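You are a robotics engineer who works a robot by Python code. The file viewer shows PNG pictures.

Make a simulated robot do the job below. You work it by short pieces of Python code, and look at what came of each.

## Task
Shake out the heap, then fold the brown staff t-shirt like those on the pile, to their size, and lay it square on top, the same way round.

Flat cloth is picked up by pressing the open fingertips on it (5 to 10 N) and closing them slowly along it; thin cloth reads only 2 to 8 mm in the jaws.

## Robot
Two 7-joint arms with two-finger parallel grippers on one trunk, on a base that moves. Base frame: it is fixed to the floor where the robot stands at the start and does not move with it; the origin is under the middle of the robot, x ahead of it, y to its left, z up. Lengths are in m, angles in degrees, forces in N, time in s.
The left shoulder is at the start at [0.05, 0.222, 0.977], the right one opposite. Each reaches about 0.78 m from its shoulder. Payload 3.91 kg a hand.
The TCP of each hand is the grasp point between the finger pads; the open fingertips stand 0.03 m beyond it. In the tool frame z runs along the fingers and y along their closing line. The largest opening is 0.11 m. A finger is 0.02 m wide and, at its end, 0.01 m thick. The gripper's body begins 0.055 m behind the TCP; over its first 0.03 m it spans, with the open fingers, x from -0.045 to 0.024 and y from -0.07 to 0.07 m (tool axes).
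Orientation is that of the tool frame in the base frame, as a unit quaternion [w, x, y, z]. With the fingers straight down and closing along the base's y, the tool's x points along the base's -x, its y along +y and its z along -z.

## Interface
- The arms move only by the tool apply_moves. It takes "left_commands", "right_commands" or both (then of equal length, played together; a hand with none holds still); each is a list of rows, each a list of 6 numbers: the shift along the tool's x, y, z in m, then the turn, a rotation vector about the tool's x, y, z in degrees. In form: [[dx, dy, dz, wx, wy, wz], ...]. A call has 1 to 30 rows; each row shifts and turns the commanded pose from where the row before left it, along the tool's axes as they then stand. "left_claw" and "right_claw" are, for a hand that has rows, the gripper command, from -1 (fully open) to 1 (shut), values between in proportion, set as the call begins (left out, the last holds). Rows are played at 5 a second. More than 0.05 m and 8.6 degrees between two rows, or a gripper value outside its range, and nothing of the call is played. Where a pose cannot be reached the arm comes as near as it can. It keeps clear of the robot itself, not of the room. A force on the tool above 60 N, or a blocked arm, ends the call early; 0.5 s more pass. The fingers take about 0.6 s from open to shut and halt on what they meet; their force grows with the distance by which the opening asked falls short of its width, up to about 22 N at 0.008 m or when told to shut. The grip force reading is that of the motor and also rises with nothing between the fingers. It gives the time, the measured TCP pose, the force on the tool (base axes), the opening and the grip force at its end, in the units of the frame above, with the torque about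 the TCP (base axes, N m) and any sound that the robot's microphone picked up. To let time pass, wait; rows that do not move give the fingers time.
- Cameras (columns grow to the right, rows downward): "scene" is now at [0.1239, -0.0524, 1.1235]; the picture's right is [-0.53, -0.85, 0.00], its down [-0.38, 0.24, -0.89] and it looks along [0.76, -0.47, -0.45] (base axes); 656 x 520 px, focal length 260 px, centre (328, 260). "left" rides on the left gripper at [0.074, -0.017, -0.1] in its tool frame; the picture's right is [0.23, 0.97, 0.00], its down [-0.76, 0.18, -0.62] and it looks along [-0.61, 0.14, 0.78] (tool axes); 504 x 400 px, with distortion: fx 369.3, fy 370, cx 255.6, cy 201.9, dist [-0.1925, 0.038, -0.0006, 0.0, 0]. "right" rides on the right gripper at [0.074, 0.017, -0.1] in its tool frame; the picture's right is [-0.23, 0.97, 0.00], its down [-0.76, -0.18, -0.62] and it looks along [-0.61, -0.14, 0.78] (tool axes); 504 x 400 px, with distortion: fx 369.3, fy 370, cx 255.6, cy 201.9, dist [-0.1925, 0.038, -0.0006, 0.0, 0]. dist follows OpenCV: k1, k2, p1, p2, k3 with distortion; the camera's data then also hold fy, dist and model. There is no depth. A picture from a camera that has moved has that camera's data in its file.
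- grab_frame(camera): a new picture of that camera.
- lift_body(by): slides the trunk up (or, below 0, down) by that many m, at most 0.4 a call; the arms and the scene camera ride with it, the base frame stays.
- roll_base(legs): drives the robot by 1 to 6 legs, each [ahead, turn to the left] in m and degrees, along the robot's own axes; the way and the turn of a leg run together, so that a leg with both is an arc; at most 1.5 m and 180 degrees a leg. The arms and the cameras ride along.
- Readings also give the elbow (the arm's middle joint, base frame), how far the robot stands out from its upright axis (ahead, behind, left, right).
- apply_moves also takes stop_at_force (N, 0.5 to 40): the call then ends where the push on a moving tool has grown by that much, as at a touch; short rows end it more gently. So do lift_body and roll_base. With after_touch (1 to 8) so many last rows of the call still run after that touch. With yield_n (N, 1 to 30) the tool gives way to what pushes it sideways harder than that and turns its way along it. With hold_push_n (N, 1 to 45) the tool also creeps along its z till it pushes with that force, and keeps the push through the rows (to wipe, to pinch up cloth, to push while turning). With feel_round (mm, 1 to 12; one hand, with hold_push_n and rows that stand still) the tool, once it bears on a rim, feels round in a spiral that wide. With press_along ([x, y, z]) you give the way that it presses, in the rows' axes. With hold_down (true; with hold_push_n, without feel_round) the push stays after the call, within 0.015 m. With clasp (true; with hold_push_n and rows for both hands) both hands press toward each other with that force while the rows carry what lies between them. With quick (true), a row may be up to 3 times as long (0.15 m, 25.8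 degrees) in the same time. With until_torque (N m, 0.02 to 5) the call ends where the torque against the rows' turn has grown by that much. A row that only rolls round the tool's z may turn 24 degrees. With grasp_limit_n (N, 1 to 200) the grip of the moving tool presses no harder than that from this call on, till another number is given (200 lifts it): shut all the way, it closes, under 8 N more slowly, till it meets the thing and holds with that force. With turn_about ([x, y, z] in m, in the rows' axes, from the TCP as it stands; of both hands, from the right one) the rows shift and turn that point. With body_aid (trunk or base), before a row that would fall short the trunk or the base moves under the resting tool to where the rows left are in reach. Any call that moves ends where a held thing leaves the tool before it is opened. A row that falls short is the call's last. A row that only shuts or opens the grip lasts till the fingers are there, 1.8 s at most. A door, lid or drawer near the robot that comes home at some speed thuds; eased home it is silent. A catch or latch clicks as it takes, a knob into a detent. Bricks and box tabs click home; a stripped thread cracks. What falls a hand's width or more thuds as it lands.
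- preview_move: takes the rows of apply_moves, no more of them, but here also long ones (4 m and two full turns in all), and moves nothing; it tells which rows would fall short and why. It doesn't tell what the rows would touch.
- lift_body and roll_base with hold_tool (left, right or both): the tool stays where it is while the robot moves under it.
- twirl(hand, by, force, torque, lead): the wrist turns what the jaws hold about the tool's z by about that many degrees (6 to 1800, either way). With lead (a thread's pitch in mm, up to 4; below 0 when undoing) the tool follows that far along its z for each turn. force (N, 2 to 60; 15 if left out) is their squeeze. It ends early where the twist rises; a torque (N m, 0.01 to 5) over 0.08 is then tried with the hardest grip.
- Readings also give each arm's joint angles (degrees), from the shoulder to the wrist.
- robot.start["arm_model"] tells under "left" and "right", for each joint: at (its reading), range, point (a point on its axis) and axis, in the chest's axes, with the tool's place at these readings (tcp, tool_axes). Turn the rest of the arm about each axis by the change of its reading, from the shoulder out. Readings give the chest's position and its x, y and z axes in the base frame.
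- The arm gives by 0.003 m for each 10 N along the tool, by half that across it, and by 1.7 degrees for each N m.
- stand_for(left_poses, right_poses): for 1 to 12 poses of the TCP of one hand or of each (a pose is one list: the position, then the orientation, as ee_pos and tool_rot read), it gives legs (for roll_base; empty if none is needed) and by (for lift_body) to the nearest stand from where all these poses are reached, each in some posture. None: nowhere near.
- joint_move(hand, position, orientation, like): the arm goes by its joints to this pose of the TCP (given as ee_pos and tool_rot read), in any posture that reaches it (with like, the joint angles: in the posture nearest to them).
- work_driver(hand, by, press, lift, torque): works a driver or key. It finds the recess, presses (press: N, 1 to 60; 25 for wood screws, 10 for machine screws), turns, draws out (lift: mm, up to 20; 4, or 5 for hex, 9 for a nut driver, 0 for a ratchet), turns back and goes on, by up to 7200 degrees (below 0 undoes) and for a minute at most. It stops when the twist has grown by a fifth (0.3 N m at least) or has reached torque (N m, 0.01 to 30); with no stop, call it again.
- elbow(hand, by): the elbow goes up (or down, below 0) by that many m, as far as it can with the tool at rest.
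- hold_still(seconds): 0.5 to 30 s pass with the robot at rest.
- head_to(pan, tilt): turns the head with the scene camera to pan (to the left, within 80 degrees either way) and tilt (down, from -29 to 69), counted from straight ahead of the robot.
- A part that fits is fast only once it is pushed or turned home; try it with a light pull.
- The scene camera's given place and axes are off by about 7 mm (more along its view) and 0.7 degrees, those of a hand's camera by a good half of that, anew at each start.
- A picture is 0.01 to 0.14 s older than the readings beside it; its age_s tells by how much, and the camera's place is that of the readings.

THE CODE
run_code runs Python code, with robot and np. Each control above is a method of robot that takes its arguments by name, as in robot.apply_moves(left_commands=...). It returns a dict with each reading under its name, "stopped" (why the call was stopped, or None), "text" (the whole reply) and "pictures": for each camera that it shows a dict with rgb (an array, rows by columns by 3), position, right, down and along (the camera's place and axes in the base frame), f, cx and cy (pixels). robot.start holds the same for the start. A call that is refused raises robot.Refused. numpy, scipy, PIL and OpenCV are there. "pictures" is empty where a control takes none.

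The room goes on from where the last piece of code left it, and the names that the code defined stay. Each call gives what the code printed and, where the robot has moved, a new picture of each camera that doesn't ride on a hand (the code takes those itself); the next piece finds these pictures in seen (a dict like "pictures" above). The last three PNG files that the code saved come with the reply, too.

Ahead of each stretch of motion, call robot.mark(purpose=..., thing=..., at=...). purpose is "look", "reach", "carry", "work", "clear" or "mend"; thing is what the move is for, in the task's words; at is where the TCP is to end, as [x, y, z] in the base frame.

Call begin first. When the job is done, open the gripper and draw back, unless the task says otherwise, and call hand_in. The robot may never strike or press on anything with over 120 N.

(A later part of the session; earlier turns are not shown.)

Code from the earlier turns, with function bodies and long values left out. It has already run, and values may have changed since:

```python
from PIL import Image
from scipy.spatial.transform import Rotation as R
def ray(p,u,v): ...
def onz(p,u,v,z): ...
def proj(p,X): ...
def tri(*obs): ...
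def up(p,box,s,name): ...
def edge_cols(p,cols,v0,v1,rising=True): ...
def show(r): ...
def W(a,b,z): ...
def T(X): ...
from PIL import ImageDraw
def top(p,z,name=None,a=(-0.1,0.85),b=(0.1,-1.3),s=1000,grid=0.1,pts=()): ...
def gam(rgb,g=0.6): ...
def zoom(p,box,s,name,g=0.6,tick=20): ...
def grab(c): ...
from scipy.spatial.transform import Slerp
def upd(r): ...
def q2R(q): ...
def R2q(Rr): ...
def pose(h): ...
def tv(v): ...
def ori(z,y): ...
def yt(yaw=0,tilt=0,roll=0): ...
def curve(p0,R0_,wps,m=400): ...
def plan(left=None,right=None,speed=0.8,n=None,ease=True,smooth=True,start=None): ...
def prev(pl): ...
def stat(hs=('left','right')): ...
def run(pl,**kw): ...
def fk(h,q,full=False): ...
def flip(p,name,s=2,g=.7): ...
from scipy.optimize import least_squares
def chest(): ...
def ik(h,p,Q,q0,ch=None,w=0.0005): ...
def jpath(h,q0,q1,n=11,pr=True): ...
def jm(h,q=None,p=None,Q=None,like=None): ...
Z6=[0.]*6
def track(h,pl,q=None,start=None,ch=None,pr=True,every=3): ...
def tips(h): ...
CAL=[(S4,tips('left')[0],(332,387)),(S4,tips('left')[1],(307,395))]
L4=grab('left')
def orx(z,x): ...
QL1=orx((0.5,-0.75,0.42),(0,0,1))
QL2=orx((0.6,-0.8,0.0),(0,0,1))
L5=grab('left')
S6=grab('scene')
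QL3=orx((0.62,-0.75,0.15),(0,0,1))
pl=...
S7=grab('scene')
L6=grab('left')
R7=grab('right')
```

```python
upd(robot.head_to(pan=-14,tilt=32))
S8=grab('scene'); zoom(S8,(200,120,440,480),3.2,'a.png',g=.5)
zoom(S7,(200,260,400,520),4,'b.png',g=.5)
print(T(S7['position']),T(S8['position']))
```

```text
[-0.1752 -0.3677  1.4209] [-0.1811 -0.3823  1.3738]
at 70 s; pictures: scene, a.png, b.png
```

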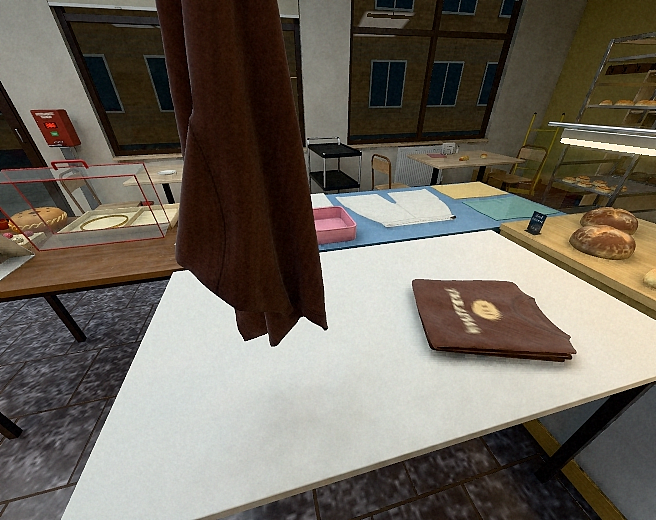

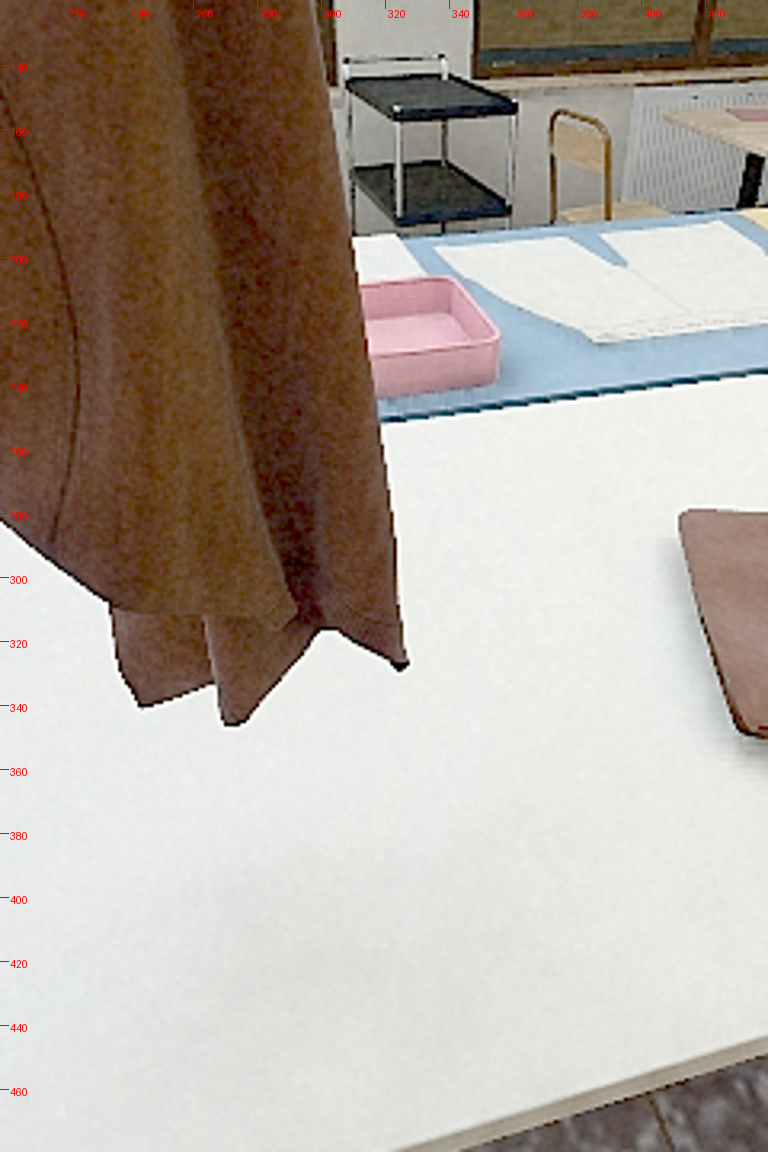

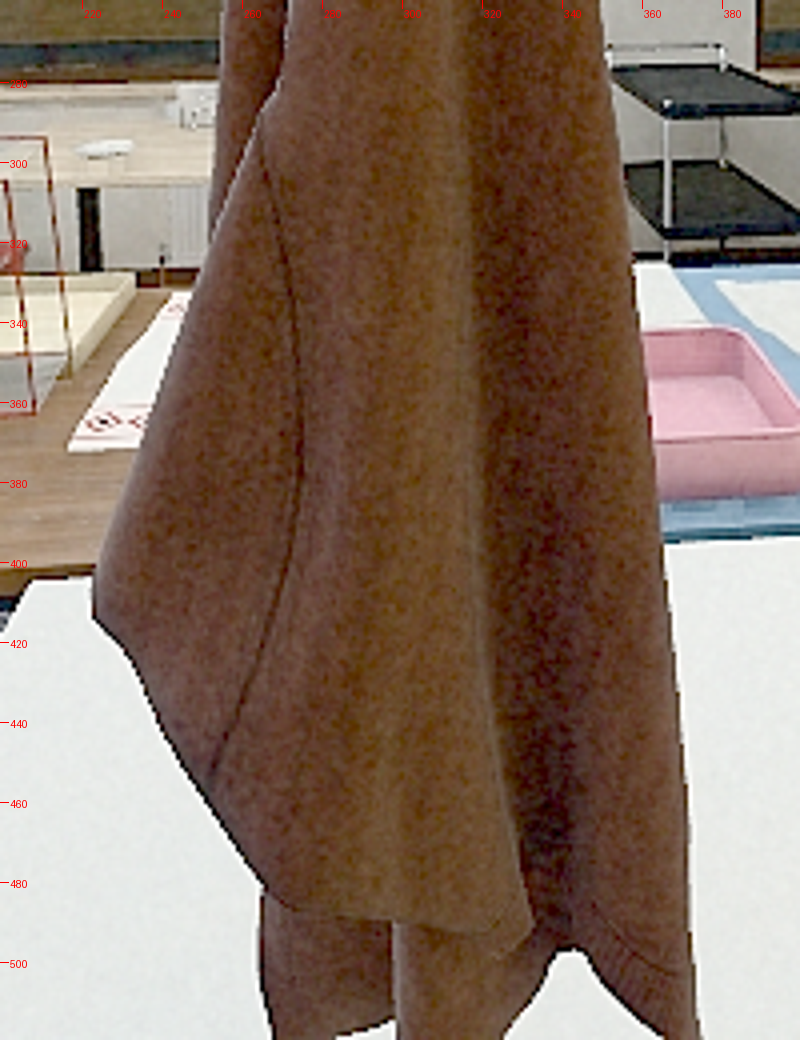

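```python
zoom(S8,(160,100,340,360),4.4,'a.png',g=.45,tick=10)
for nm,obs in dict(P1=[(S7,251.5,456),(S8,215.5,292.5)],sl=[(S7,222.5,413),(S8,176,262)],mid=[(S7,268,485),(S8,236,309)],N1=[(S7,324,499),(S8,287,316)],col=[(S7,341,496),(S8,302,316)],ua=[(S7,264,293),(S8,189,127)]).items():
    X,e=tri(*obs); print(nm,T(X),np.round(e,4))
```

```text
P1 [ 0.1667 -0.2898  1.1185] [0.0015 0.0015]
sl [ 0.1797 -0.2475  1.1739] [0.0028 0.0028]
mid [ 0.1411 -0.3169  1.1   ] [0. 0.]
N1 [ 0.1779 -0.3927  1.0329] [0.0004 0.0004]
col [ 0.2471 -0.4278  0.9597] [0.0002 0.0002]
ua [ 0.1688 -0.3113  1.3468] [0.0015 0.0015]
at 70 s; pictures: a.png
```

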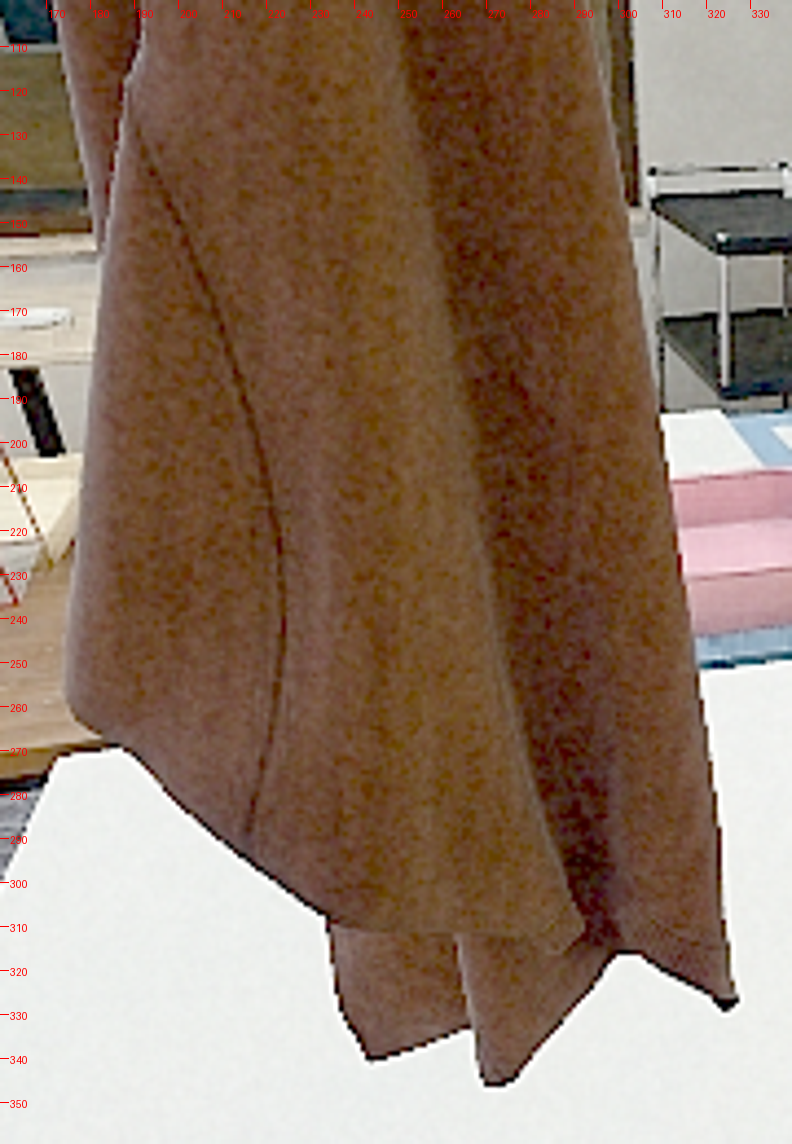

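```python
QR=orx((0.68,0.17,0.71),(0,-1,0))
P1=W(0.165,-0.315,1.20); preR=P1-QR.apply([0,0,0.13])
QL4=orx((0.6,-0.72,0.33),(0,0,1))
pl=plan(left=[(W(0.16,-0.345,1.735),Slerp([0,1],R.concatenate([QL3,QL4]))(.5)),(W(0.16,-0.36,1.77),QL4)],right=[(W(0.03,-0.52,1.22),orx((0.8,0.5,0.3),(0,-0.7,-0.7))),(preR,QR)],speed=0.85); prev(pl)
print(T(preR),T(preR-QR.apply([0,0,0.19])))
track('left',pl,every=5);track('right',pl,every=3)
```

```text
19 rows: right hand would fall short: row 4, 5, 6, 7, 8, 9, 10, 11, 12, 13, 14, 15, 16, 17, 18, 19 (row 4: joint 4 at its end (1 is at the shoulder); short by 0.011 m and 2.0 degrees; another posture of the arm reaches the last pose; with body_aid the robot looks for a place from which the rows are in reach)
[ 0.0764 -0.3372  1.1075] [-0.0531 -0.3695  0.9723]
0 [ 159.   19. -121.   56.   -3.   28.  -25.] 0.0 0.0 [-0.15 -0.06  1.5 ]
5 [ 157.   15. -119.   50.   -2.   27.  -26.] 0.0 0.0 [-0.15 -0.07  1.5 ]
10 [ 156.   12. -118.   44.   -2.   26.  -26.] 0.0 0.0 [-0.14 -0.09  1.5 ]
15 [ 155.    8. -117.   38.   -1.   27.  -26.] 0.0 0.0 [-0.13 -0.11  1.5 ]
18 [ 154.    7. -116.   35.   -1.   27.  -27.] 0.0 0.0 [-0.13 -0.12  1.5 ]
0 [ 65.  63.   1. 120.  95. -68.  13.] 0.0 0.0 [-0.13 -0.85  1.2 ]
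3 [-29.  77.  62. 142.  90. -27.  -3.] 0.004 4.6 [-0.28 -0.88  1.19]
6 [ -19.   59.   16.  142.  162.  -10. -135.] 0.016 17.8 [-0.29 -0.84  1.09]
9 [ -21.   16.   -7.  142.  132.  -12. -170.] 0.012 12.6 [-0.35 -0.66  0.96]
12 [ -27.   -0.  -21.  141.   90.   -6. -170.] 0.002 3.7 [-0.38 -0.57  0.96]
15 [  -5.   12.  -46.  118.   50.   37. -148.] 0.0 0.0 [-0.28 -0.63  0.94]
18 [   2.    4.  -49.  102.   40.   46. -153.] 0.0 0.0 [-0.24 -0.59  0.94]
at 70 s; pictures: scene
```

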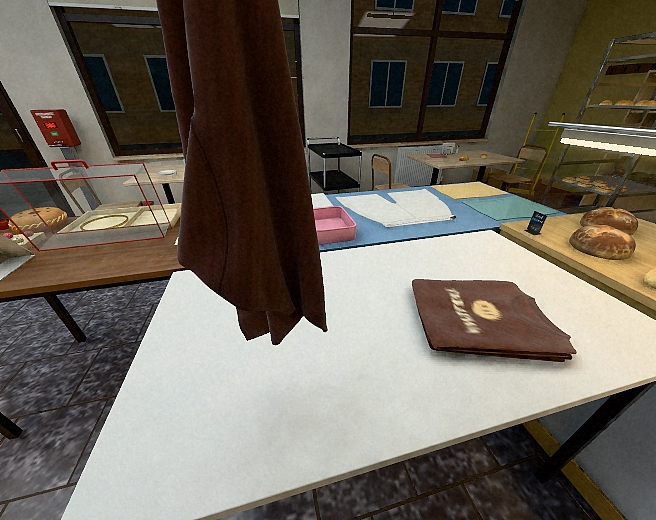

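```python
def sl(a,b,t): return Slerp([0,1],R.concatenate([a,b]))(t)
Q0=pose('right')[1]
print(ik('right',preR,QR,[10,10,-20,100,0,40,-90]))
print(ik('right',preR,QR,[10,10,-20,100,0,40,90]))
wr=[(W(0.13,-0.62,1.27),orx((0.92,0.35,0.0),(0,-0.5,-0.87))),(W(0.09,-0.52,1.12),orx((0.88,0.25,0.35),(0,-0.9,-0.4))),(preR,QR)]
wl=[(W(0.16,-0.345,1.735),sl(QL3,QL4,.5)),(W(0.16,-0.36,1.77),QL4),(W(0.16,-0.36,1.77),QL4)]
pl=plan(left=wl,right=wr,speed=0.85); prev(pl);track('right',pl,every=2)
```

```text
(array([ -13.235 ,  -14.9671,  -29.3678,  102.3196,   -7.8886,   39.1711, -116.6139]), np.float64(6.453810062599509e-09), np.float64(1.3699056030506703e-05), array([-0.3126, -0.4949,  0.9547]))
(array([ 39.4563,  18.0154, -91.1266, 107.9377,  90.013 ,  82.2253, 170.    ]), np.float64(0.0054350149349423815), np.float64(11.271502060154463), array([-0.0803, -0.6535,  1.0125]))
19 rows: every row is in reach
0 [ 66.  63.  -1. 118.  94. -68.  12.] 0.0 0.0 [-0.13 -0.85  1.2 ]
2 [ 41.  60.  11. 128.  80. -62.   3.] 0.0 0.0 [-0.15 -0.84  1.14]
4 [ 21.  53.  14. 136.  60. -56.  -5.] 0.0 0.0 [-0.18 -0.82  1.08]
6 [  5.  45.  14. 141.  41. -46. -16.] 0.0 0.0 [-0.23 -0.79  1.03]
8 [  9. -21.  30. 142.  49. -69. -93.] 0.001 0.6 [-0.2  -0.48  0.96]
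10 [ -11.  -21.   17.  140.   62.  -45. -122.] 0.0 0.0 [-0.3  -0.48  0.96]
12 [ -21.  -21.    5.  135.   81.  -32. -160.] 0.0 0.0 [-0.34 -0.48  0.97]
14 [ -11.   19.  -31.  126.   62.   27. -145.] 0.0 0.0 [-0.3  -0.67  0.95]
16 [  -3.   10.  -44.  112.   46.   40. -149.] 0.0 0.0 [-0.26 -0.62  0.94]
18 [   2.    4.  -49.  102.   39.   46. -153.] 0.0 0.0 [-0.24 -0.59  0.94]
at 70 s; pictures: scene
```

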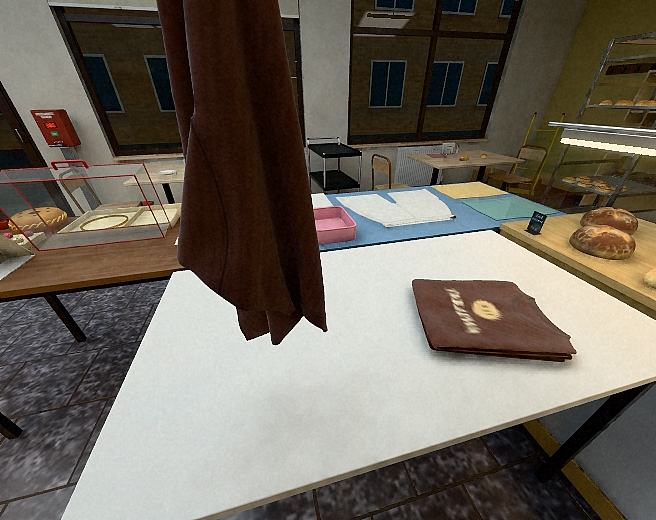

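```python
robot.mark(purpose='reach',thing='shoulder of the t-shirt',at=list(P1))
run(pl,right_claw=-0.45); stat()
upd(robot.hold_still(seconds=1.0))
S9=grab('scene'); zoom(S9,(160,60,440,400),3.2,'a.png',g=.5)
R8=grab('right'); zoom(R8,(0,0,504,400),2.2,'c.png',g=.55,tick=50)
print(proj(S9,tips('right')))
```

```text
["left joints allow a turn about the tool's z of: [160.0, -220.0]", "right joints allow a turn about the tool's z of: [160.0, -190.0]"]
left T [ 0.1597 -0.3596  1.7697] z [ 0.6  -0.72  0.33] y [-0.77 -0.64  0.  ] F [0.2, 0.6, -3.7] w 0.0037 g 6.8 q [154.0, 7.0, -115.3, 35.1, -2.2, 26.8, -26.4] elb [-0.13 -0.12  1.5 ]
right T [ 0.0765 -0.3368  1.1074] z [0.68 0.17 0.71] y [ 0.72 -0.   -0.69] F [0.4, -3.8, 1.6] w 0.08 g 0.1 q [33.3, 17.7, -83.9, 102.2, -102.9, -75.9, 6.5] elb [-0.1  -0.65  1.  ]
t 75.0 stopped None chest [-0.3147 -0.3591  1.2356] hd -9.8
[[246.5646 313.541 ]
 [236.6131 312.1113]]
at 76 s; pictures: scene, a.png, c.png
```

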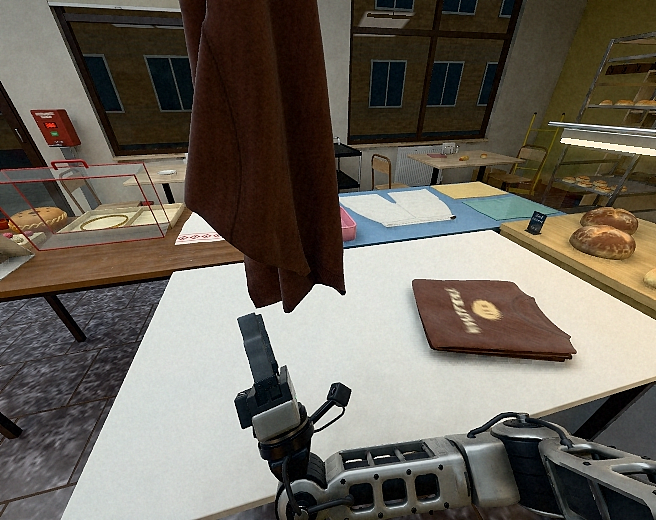

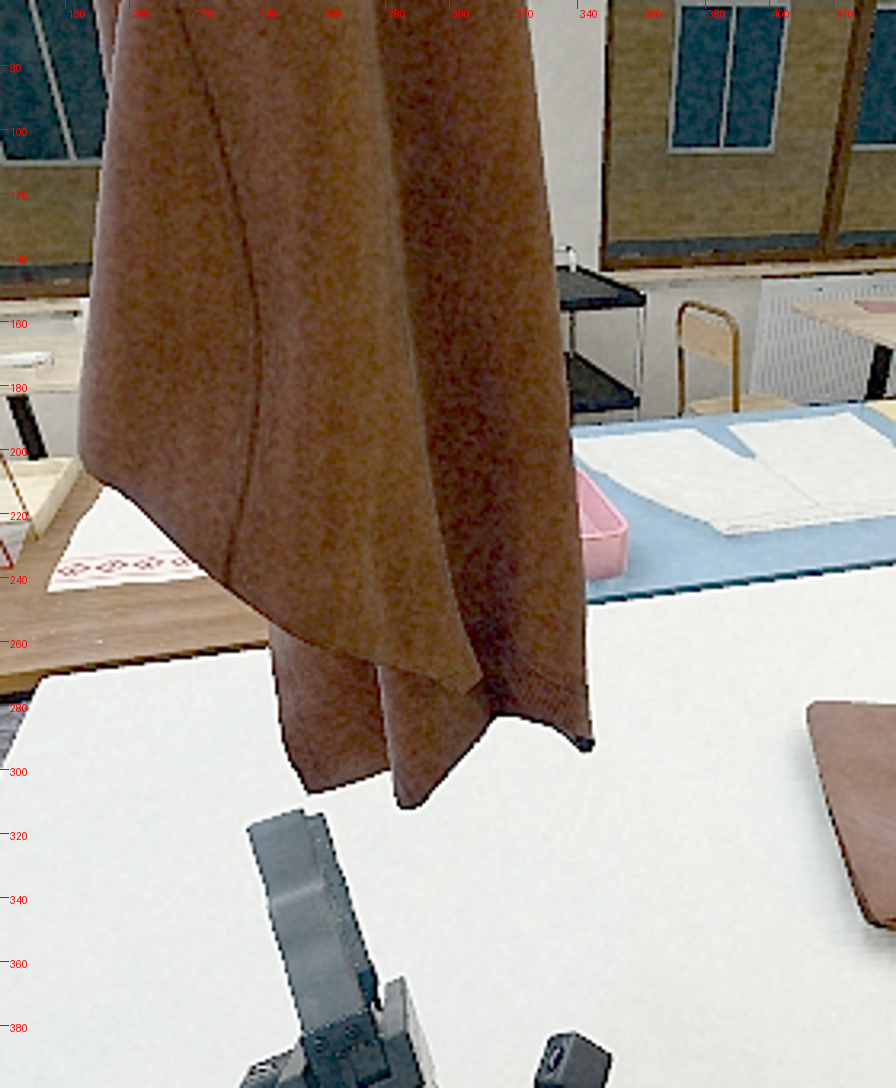

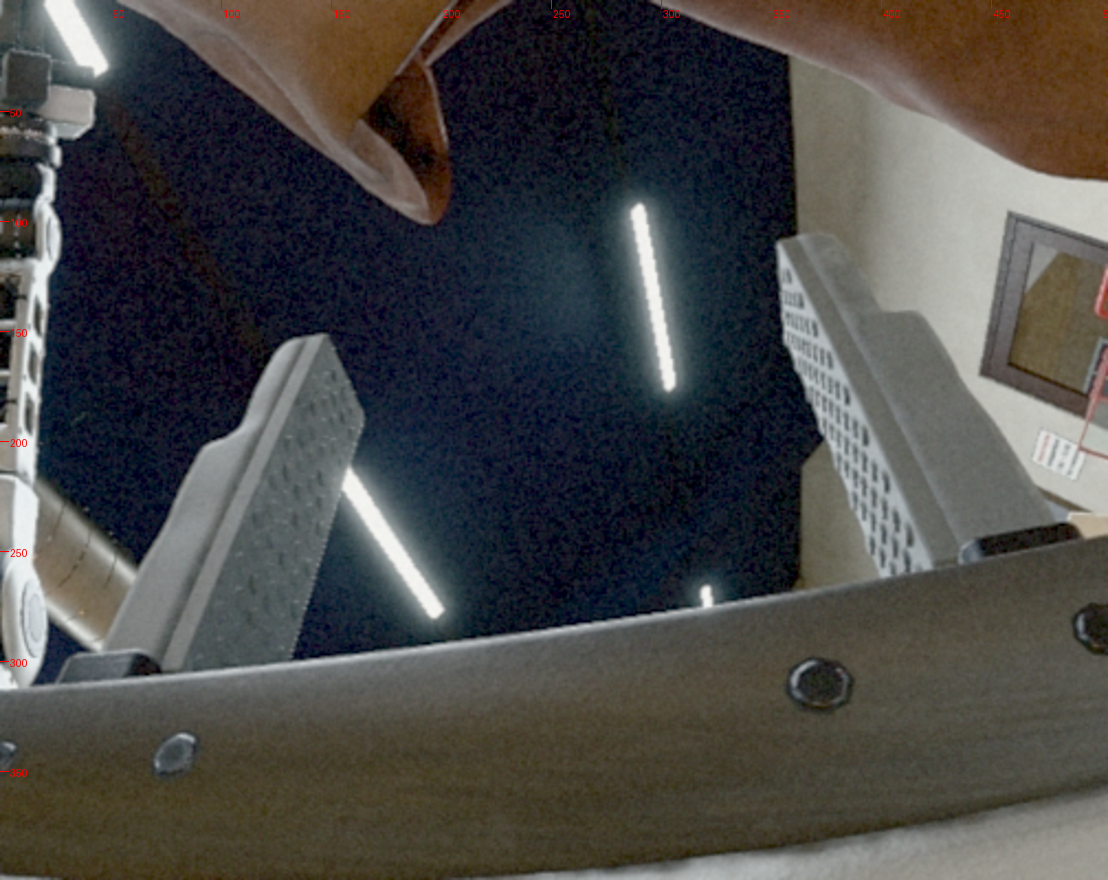

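```python
CAL.append((S9,tips('right')[1],(245.5,315.5)))
def corr(p,x):
    M=np.stack([p['right'],p['down'],p['along']],1); M2=M@R.from_rotvec(x[:3]).as_matrix()
    q=dict(p); q['position']=np.array(p['position'])+M@x[3:]; q['right'],q['down'],q['along']=M2.T; return q
def fitcal():
    def f(x):
        return np.r_[np.concatenate([(proj(corr(p,x),X)[0]-uv)/1.0 for p,X,uv in CAL]),x[:3]/np.radians(0.5),x[3:]/0.005]
    s=least_squares(f,np.zeros(6)); print(np.degrees(s.x[:3]),s.x[3:],f(s.x)[:-6].round(1)); return s.x
XS=fitcal()
def C(p): return corr(p,XS)
o,d=ray(C(S9),230.5,242)
for t in np.arange(0.34,0.46,0.015):
    X=o+d*t; print(T(X),proj(R8,X))
print(T(tri((C(S7),251.5,456),(C(S8),215.5,292.5))[0]))
X,e=tri((C(S9),186,203),(R8,180,95));print(T(X),e)
```

```text
[-0.1208 -0.4894  0.1795] [-0.0073 -0.0035  0.0005] [ 0.2 -0.1  0.6  0.4 -1.   0.5 -0.2 -0.7]
[ 0.124  -0.3245  1.2268] [[175.1076  79.743 ]]
[ 0.1373 -0.3223  1.2202] [[198.5283  73.7976]]
[ 0.1506 -0.32    1.2136] [[221.5836  68.1778]]
[ 0.1639 -0.3178  1.207 ] [[244.1719  62.8931]]
[ 0.1772 -0.3155  1.2004] [[266.2054  57.9486]]
[ 0.1904 -0.3132  1.1938] [[287.6101  53.3448]]
[ 0.2037 -0.311   1.1872] [[308.3261  49.0787]]
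[ 0.217  -0.3087  1.1806] [[328.3066  45.1435]]
[ 0.1596 -0.2813  1.1289]
[ 0.1452 -0.2844  1.2736] [np.float64(0.001955251055910222), np.float64(0.0019552510559101583)]
at 76 s; pictures: none, as the robot has not moved
```

```python
def epi(pa,pts,pb,box,s,name,t=(0.3,0.5),g=.5):
    zoom(pb,box,s,name,g=g); im=Image.open(name).convert('RGB'); d=ImageDraw.Draw(im)
    cols=['cyan','lime','yellow','magenta','white','red']
    for i,(u,v) in enumerate(pts):
        o,dd=ray(pa,u,v); ts=np.arange(t[0],t[1],0.01); uv=(proj(pb,o+ts[:,None]*dd)+.5-np.array(box[:2]))*s
        for k,(x,y) in enumerate(uv):
            d.ellipse([x-2,y-2,x+2,y+2],fill=cols[i%6])
            if k%4==0: d.text((x,y+4),'%.2f'%ts[k],fill=cols[i%6])
    im.save(name)
epi(C(S9),[(186,203),(196,212),(230.5,242),(250,257)],R8,(40,0,340,150),4,'a.png')
```

```text
at 76 s; pictures: a.png
```

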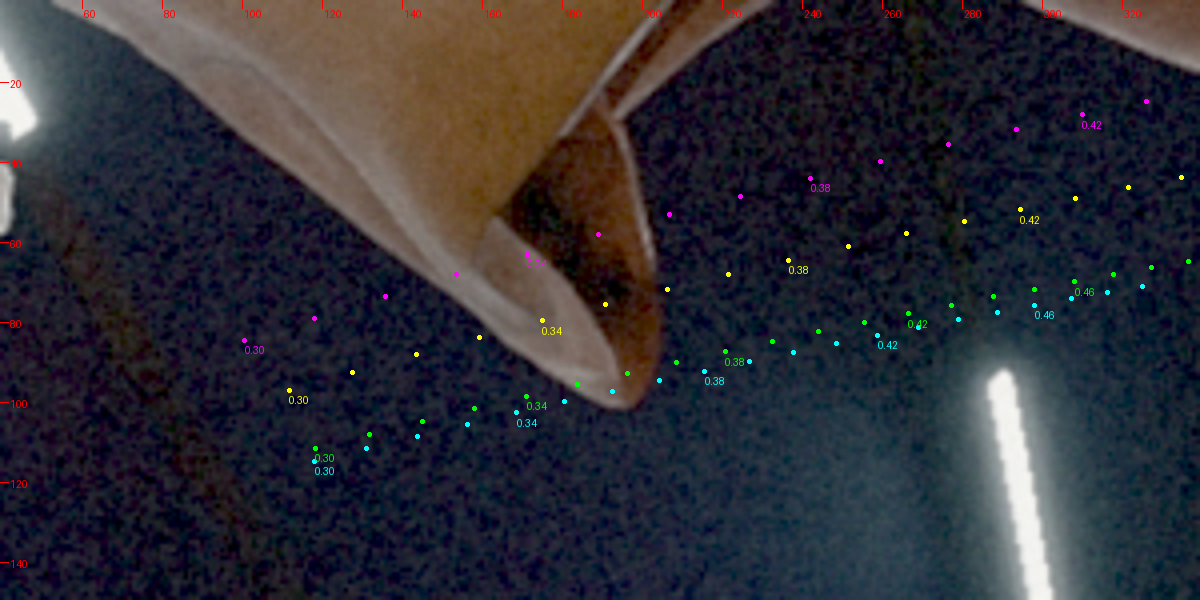

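```python
pl=plan(right=[(W(0.108,-0.335,1.205),QR)],speed=0.55); prev(pl)
run(pl); stat(['right'])
S10=grab('scene'); zoom(S10,(160,140,360,340),5,'a.png',g=.5)
R9=grab('right'); zoom(R9,(0,0,504,400),2.2,'c.png',g=.55,tick=50)
```

```text
6 rows: every row is in reach
["right joints allow a turn about the tool's z of: [170.0, -170.0]"]
right T [ 0.1079 -0.3344  1.2055] z [0.68 0.17 0.71] y [ 0.72 -0.   -0.69] F [0.0, -3.0, 1.1] w 0.08 g 0.1 q [41.0, 16.6, -75.4, 111.3, -89.0, -66.3, -4.6] elb [-0.07 -0.65  1.02]
t 77.6 stopped None chest [-0.3148 -0.3591  1.2361] hd -9.8
at 78 s; pictures: scene, a.png, c.png
```

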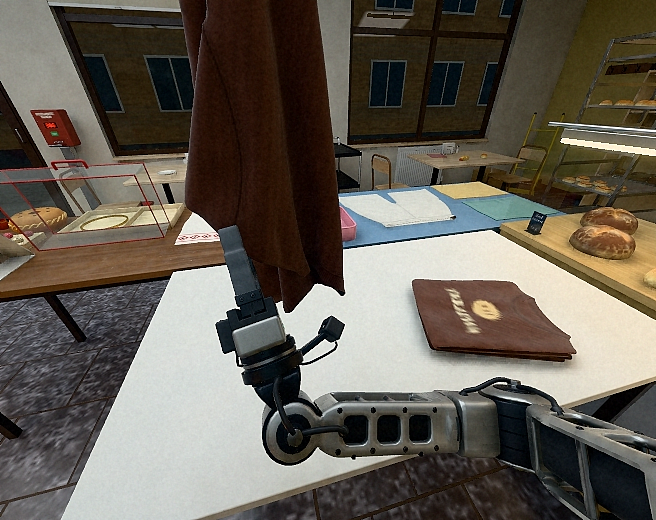

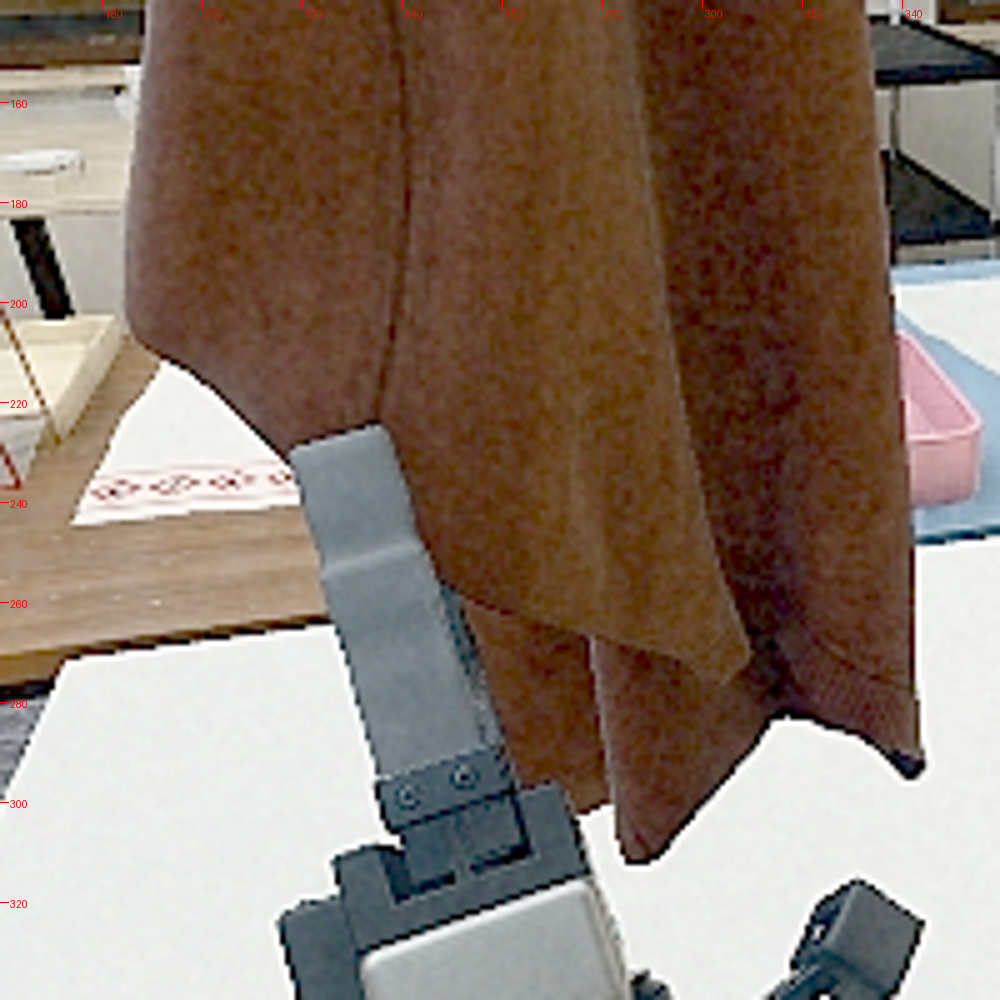

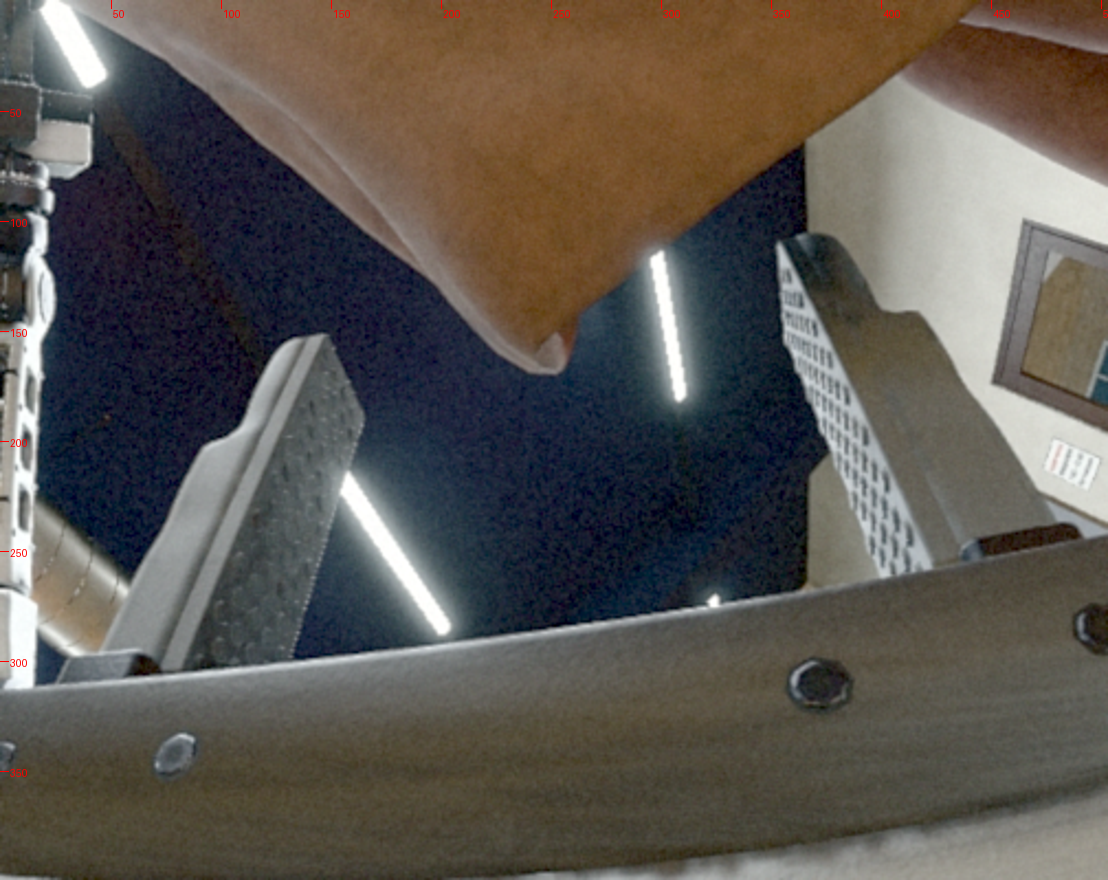

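```python
CAL.append((S10,tips('right')[1],(227.5,227.5))); XS=fitcal()
pl=plan(right=[(W(0.113,-0.338,1.246),QR)],speed=0.5)
run(pl)
run({'right_commands':[Z6]*4},right_claw=1); stat()
S11=grab('scene'); zoom(S11,(160,100,360,300),5,'a.png',g=.5)
R10=grab('right'); zoom(R10,(0,0,504,400),2.2,'c.png',g=.55,tick=50)
```

```text
[-0.105  -0.4646  0.1141] [-0.0076 -0.0032  0.0009] [ 0.2 -0.1  0.5  0.4 -0.9  0.5 -0.2 -1.  -0.1  0.2]
["right joints allow a turn about the tool's z of: [180.0, -180.0]"]
["right joints allow a turn about the tool's z of: [180.0, -180.0]"]
left T [ 0.1596 -0.3597  1.7698] z [ 0.6  -0.73  0.33] y [-0.77 -0.64  0.  ] F [0.1, 0.7, -3.4] w 0.0037 g 7.2 q [154.0, 7.3, -115.2, 35.9, -2.2, 26.4, -26.5] elb [-0.13 -0.12  1.5 ]
right T [ 0.1134 -0.3385  1.2457] z [0.68 0.17 0.72] y [ 0.73 -0.   -0.69] F [0.6, -3.9, 2.5] w 0.0027 g 22.0 q [44.4, 16.4, -72.1, 114.7, -82.9, -63.8, -9.6] elb [-0.06 -0.65  1.03]
t 80.2 stopped None chest [-0.3148 -0.3592  1.2368] hd -9.8
at 81 s; pictures: scene, a.png, c.png
```

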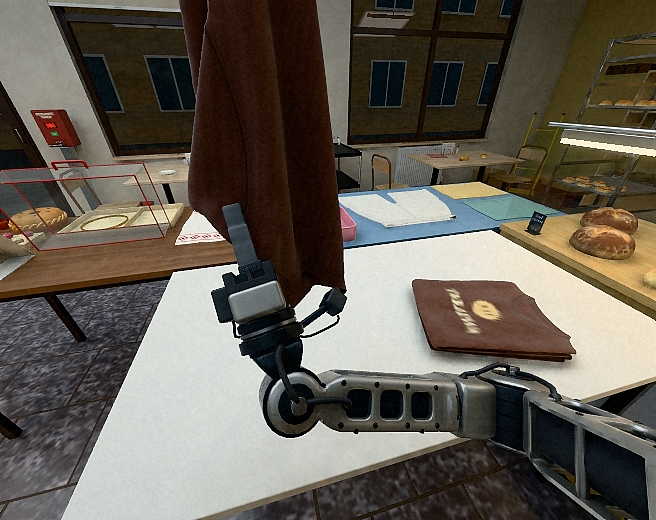

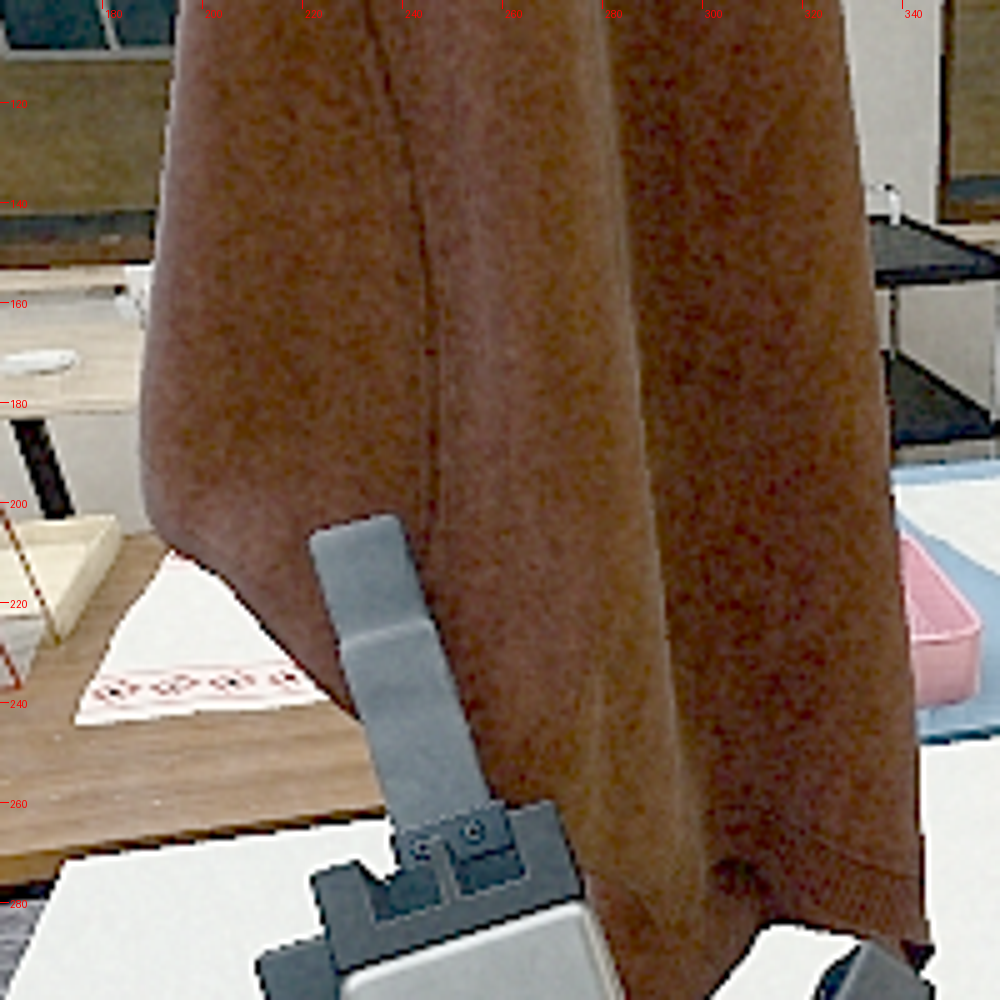

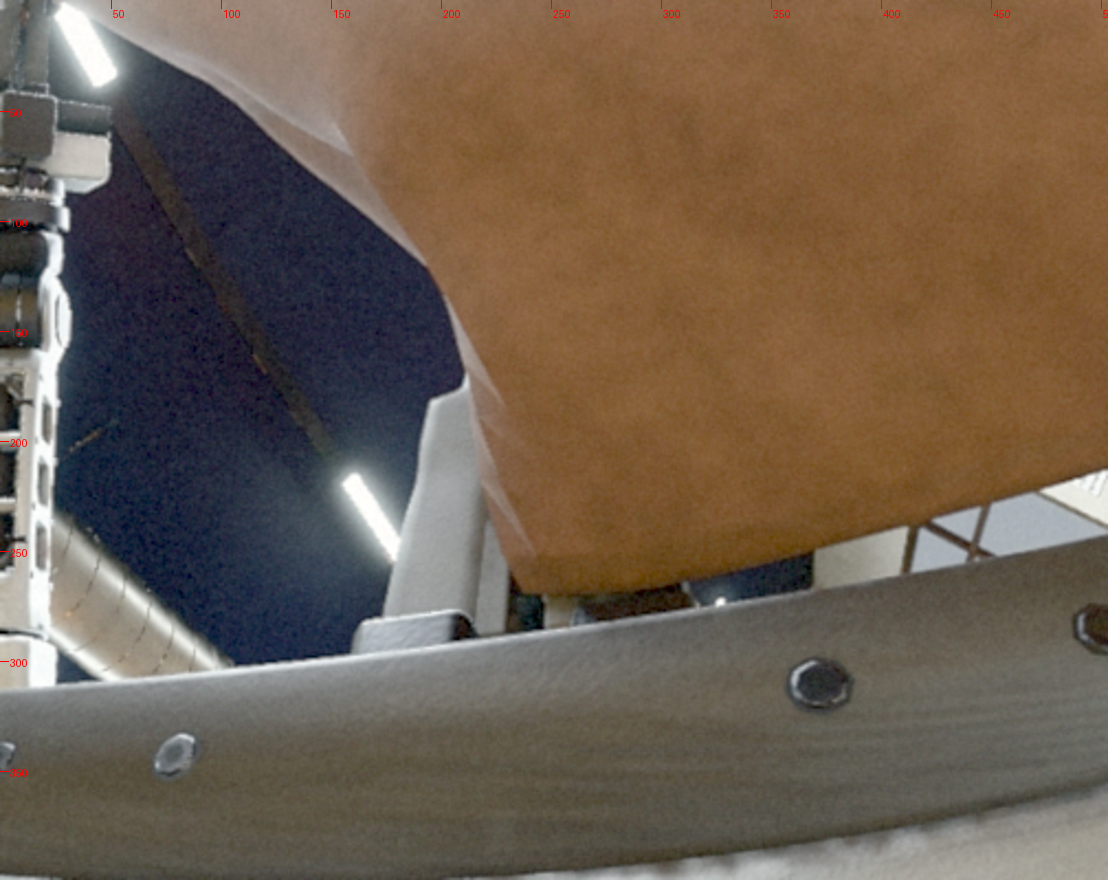

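```python
def tipw(t,Qx): return (W(*t)-Qx.apply([0,0,0.03]),Qx)
QLs=orx((0.7,-0.7,0.0),(0,0,-1)); QRs=orx((0.7,0.7,0.0),(0,0,-1))
zl=(0.65,-0.72,0.15)
wl=[tipw((0.19,-0.28,1.74),orx((0.62,-0.72,0.25),(0.66,0.55,0.5))),tipw((0.2,-0.17,1.67),orx(zl,(0.66,0.6,-0.5))),tipw((0.19,-0.10,1.58),QLs)]
wr=[tipw((0.11,-0.47,1.30),orx((0.75,0.3,0.55),(0.2,-0.85,-0.4))),tipw((0.13,-0.58,1.42),orx((0.78,0.55,0.25),(0.2,-0.45,-0.85))),tipw((0.19,-0.615,1.58),QRs)]
pl=plan(left=wl,right=wr,speed=0.9); prev(pl); track('left',pl);track('right',pl)
def tipdist(pl,start=None):
    o=[]
    st={h:list((start or {}).get(h) or pose(h)) for h in('left','right')}
    for i in range(len(pl['left_commands'])):
        for h in st:
            rw=pl[h+'_commands'][i]; st[h][0]=st[h][0]+st[h][1].apply(rw[:3]); st[h][1]=st[h][1]*R.from_rotvec(rw[3:],degrees=True)
        t=[st[h][0]+st[h][1].apply([0,0,.03]) for h in st]; o.append(np.linalg.norm(t[0]-t[1]))
    return np.round(o,3)
print(tipdist(pl))
```

```text
26 rows: right hand would fall short: row 10, 11, 12, 13, 14, 15, 16, 17, 18, 19, 20, 21, 22, 23, 24, 25, 26 (row 10: joint 4 at its end (1 is at the shoulder); short by 0.019 m and 7.0 degrees; another posture of the arm reaches the last pose; with body_aid the robot looks for a place from which the rows are in reach)
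0 [ 154.    8. -116.   36.   -2.   27.  -24.] 0.0 0.0 [-0.13 -0.11  1.5 ]
3 [ 156.   13. -120.   42.    4.   27.   -8.] 0.0 0.0 [-0.14 -0.09  1.5 ]
6 [ 158.   18. -125.   47.   10.   30.   10.] 0.0 0.0 [-0.15 -0.06  1.5 ]
9 [ 160.   23. -129.   51.   15.   33.   26.] 0.0 0.0 [-0.16 -0.03  1.5 ]
12 [ 162.   28. -136.   55.   20.   36.   43.] 0.0 0.0 [-0.17 -0.01  1.49]
15 [ 164.   33. -142.   59.   24.   40.   60.] 0.0 0.0 [-0.18  0.01  1.48]
18 [ 168.   38. -145.   64.   21.   41.   82.] 0.0 0.0 [-0.2   0.04  1.47]
21 [ 168.   45. -142.   69.    8.   42.  109.] 0.0 0.0 [-0.21  0.06  1.45]
24 [ 168.   50. -140.   73.    0.   44.  132.] 0.0 0.0 [-0.21  0.08  1.43]
25 [ 168.   50. -140.   73.   -0.   44.  135.] 0.0 0.0 [-0.21  0.08  1.43]
0 [ 44.  18. -72. 116. -82. -64.  -9.] 0.0 0.0 [-0.06 -0.65  1.03]
3 [ 41.  29. -68. 129. -74. -61.  -3.] 0.0 0.0 [-0.08 -0.71  1.04]
6 [ 40.  42. -61. 140. -62. -58.   8.] 0.0 0.0 [-0.11 -0.77  1.06]
9 [ 18.  39. -27. 142. -45. -30.  10.] 0.006 5.2 [-0.17 -0.76  1.02]
12 [ 36. -21.  26. 142.  49. -82. -84.] 0.006 4.7 [-0.08 -0.48  1.02]
15 [  62.  -13.   35.  134.   44. -105.  -56.] 0.0 0.0 [ 0.   -0.52  1.11]
18 [  76.   -4.   34.  120.   45. -113.  -38.] 0.0 0.0 [ 0.03 -0.57  1.18]
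21 [  89.    4.   30.  101.   45. -113.  -27.] 0.0 0.0 [ 0.03 -0.61  1.25]
24 [ 103.    8.   28.   77.   42. -111.  -22.] 0.0 0.0 [ 0.02 -0.63  1.32]
25 [ 104.    8.   28.   74.   42. -110.  -21.] 0.0 0.0 [ 0.02 -0.63  1.33]
[0.515 0.512 0.507 0.502 0.498 0.493 0.49  0.488 0.486 0.485 0.483 0.482 0.481 0.481 0.483 0.484 0.486 0.488 0.49  0.493 0.497 0.501 0.505 0.51
 0.513 0.515]
at 81 s; pictures: scene
```

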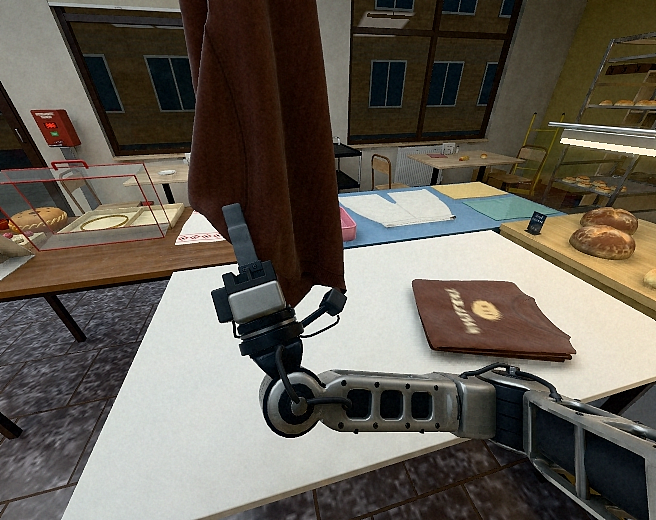

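```python
QLs=orx((0.7,-0.7,-0.1),(0.7,0.7,0)); QRs=orx((0.7,0.7,-0.1),(0.7,-0.7,0))
QL0=pose('left')[1]
wl=[tipw((0.2,-0.28,1.74),sl(QL0,QLs,0.3)),tipw((0.22,-0.17,1.67),sl(QL0,QLs,0.65)),tipw((0.21,-0.10,1.58),QLs)]
wr=[tipw((0.16,-0.47,1.30),sl(QR,QRs,0.35)),tipw((0.18,-0.58,1.42),sl(QR,QRs,0.7)),tipw((0.21,-0.615,1.58),QRs)]
pl=plan(left=wl,right=wr,speed=0.75); prev(pl); track('left',pl);track('right',pl);print(tipdist(pl))
```

```text
17 rows: every row is in reach
0 [ 154.    8. -116.   37.   -2.   26.  -25.] 0.0 0.0 [-0.13 -0.11  1.5 ]
3 [ 158.   17. -123.   46.    1.   28.  -10.] 0.0 0.0 [-0.15 -0.07  1.5 ]
6 [ 160.   23. -130.   50.    4.   33.    4.] 0.0 0.0 [-0.16 -0.03  1.5 ]
9 [ 161.   29. -136.   52.    6.   41.   16.] 0.0 0.0 [-0.17 -0.    1.48]
12 [ 164.   35. -143.   57.    8.   47.   29.] 0.0 0.0 [-0.18  0.03  1.47]
15 [ 165.   41. -145.   61.    6.   52.   41.] 0.0 0.0 [-0.19  0.05  1.46]
16 [ 165.   42. -145.   62.    5.   53.   43.] 0.0 0.0 [-0.19  0.06  1.45]
0 [ 44.  19. -71. 117. -80. -63. -10.] 0.0 0.0 [-0.06 -0.66  1.04]
3 [ 48.  43. -62. 134. -54. -54.  -8.] 0.0 0.0 [-0.09 -0.77  1.09]
6 [ 59.  68. -54. 137. -22. -36.  -1.] 0.0 0.0 [-0.15 -0.85  1.18]
9 [ 93.  81. -68. 124.  50. -16. -45.] 0.0 0.0 [-0.2  -0.87  1.25]
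12 [103.  71. -58. 102. 108. -40. -94.] 0.0 0.0 [-0.16 -0.86  1.27]
15 [ 119.   52.  -57.   69.  113.  -66. -103.] 0.0 0.0 [-0.1  -0.8   1.34]
16 [ 121.   49.  -57.   63.  113.  -69. -105.] 0.0 0.0 [-0.09 -0.79  1.35]
[0.512 0.504 0.494 0.487 0.482 0.48  0.478 0.477 0.478 0.48  0.482 0.485 0.49  0.497 0.505 0.512 0.515]
at 81 s; pictures: scene
```

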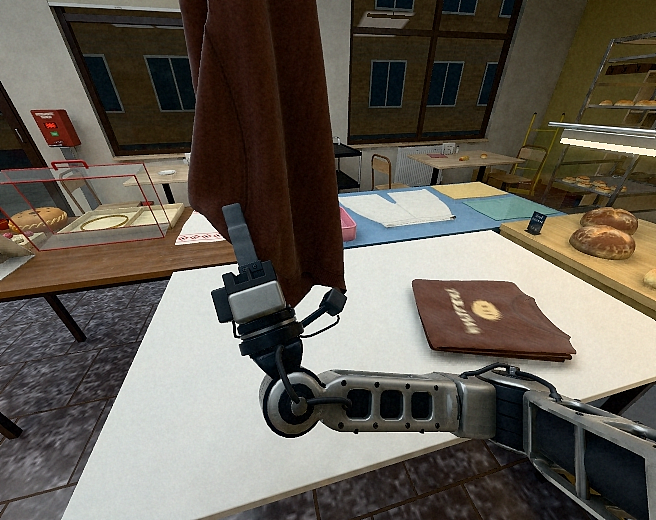

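```python
robot.mark(purpose='work',thing='shake out the t-shirt',at=list(wr[-1][0]))
run(pl)
upd(robot.head_to(pan=0,tilt=18)); stat()
S12=grab('scene'); zoom(S12,(0,0,656,520),1.9,'a.png',g=.6,tick=50)
```

```text
["left joints allow a turn about the tool's z of: [240.0, -130.0]", "right joints allow a turn about the tool's z of: [290.0, -60.0]"]
left T [ 0.1888 -0.0791  1.5835] z [ 0.7 -0.7 -0.1] y [ 0.07 -0.07  1.  ] F [1.8, -1.6, -1.7] w 0.0037 g 7.2 q [153.2, 49.6, -117.2, 62.0, -22.5, 54.2, 57.6] elb [-0.17  0.08  1.42]
right T [ 0.191  -0.6374  1.5805] z [ 0.7   0.71 -0.1 ] y [-0.07 -0.07 -1.  ] F [-0.1, -1.2, -1.2] w 0.0027 g 21.7 q [127.8, 51.2, -70.4, 62.7, 123.0, -64.4, -107.6] elb [-0.11 -0.8   1.36]
t 85.9 stopped None chest [-0.3148 -0.3592  1.2363] hd -9.8
at 86 s; pictures: scene, a.png
```

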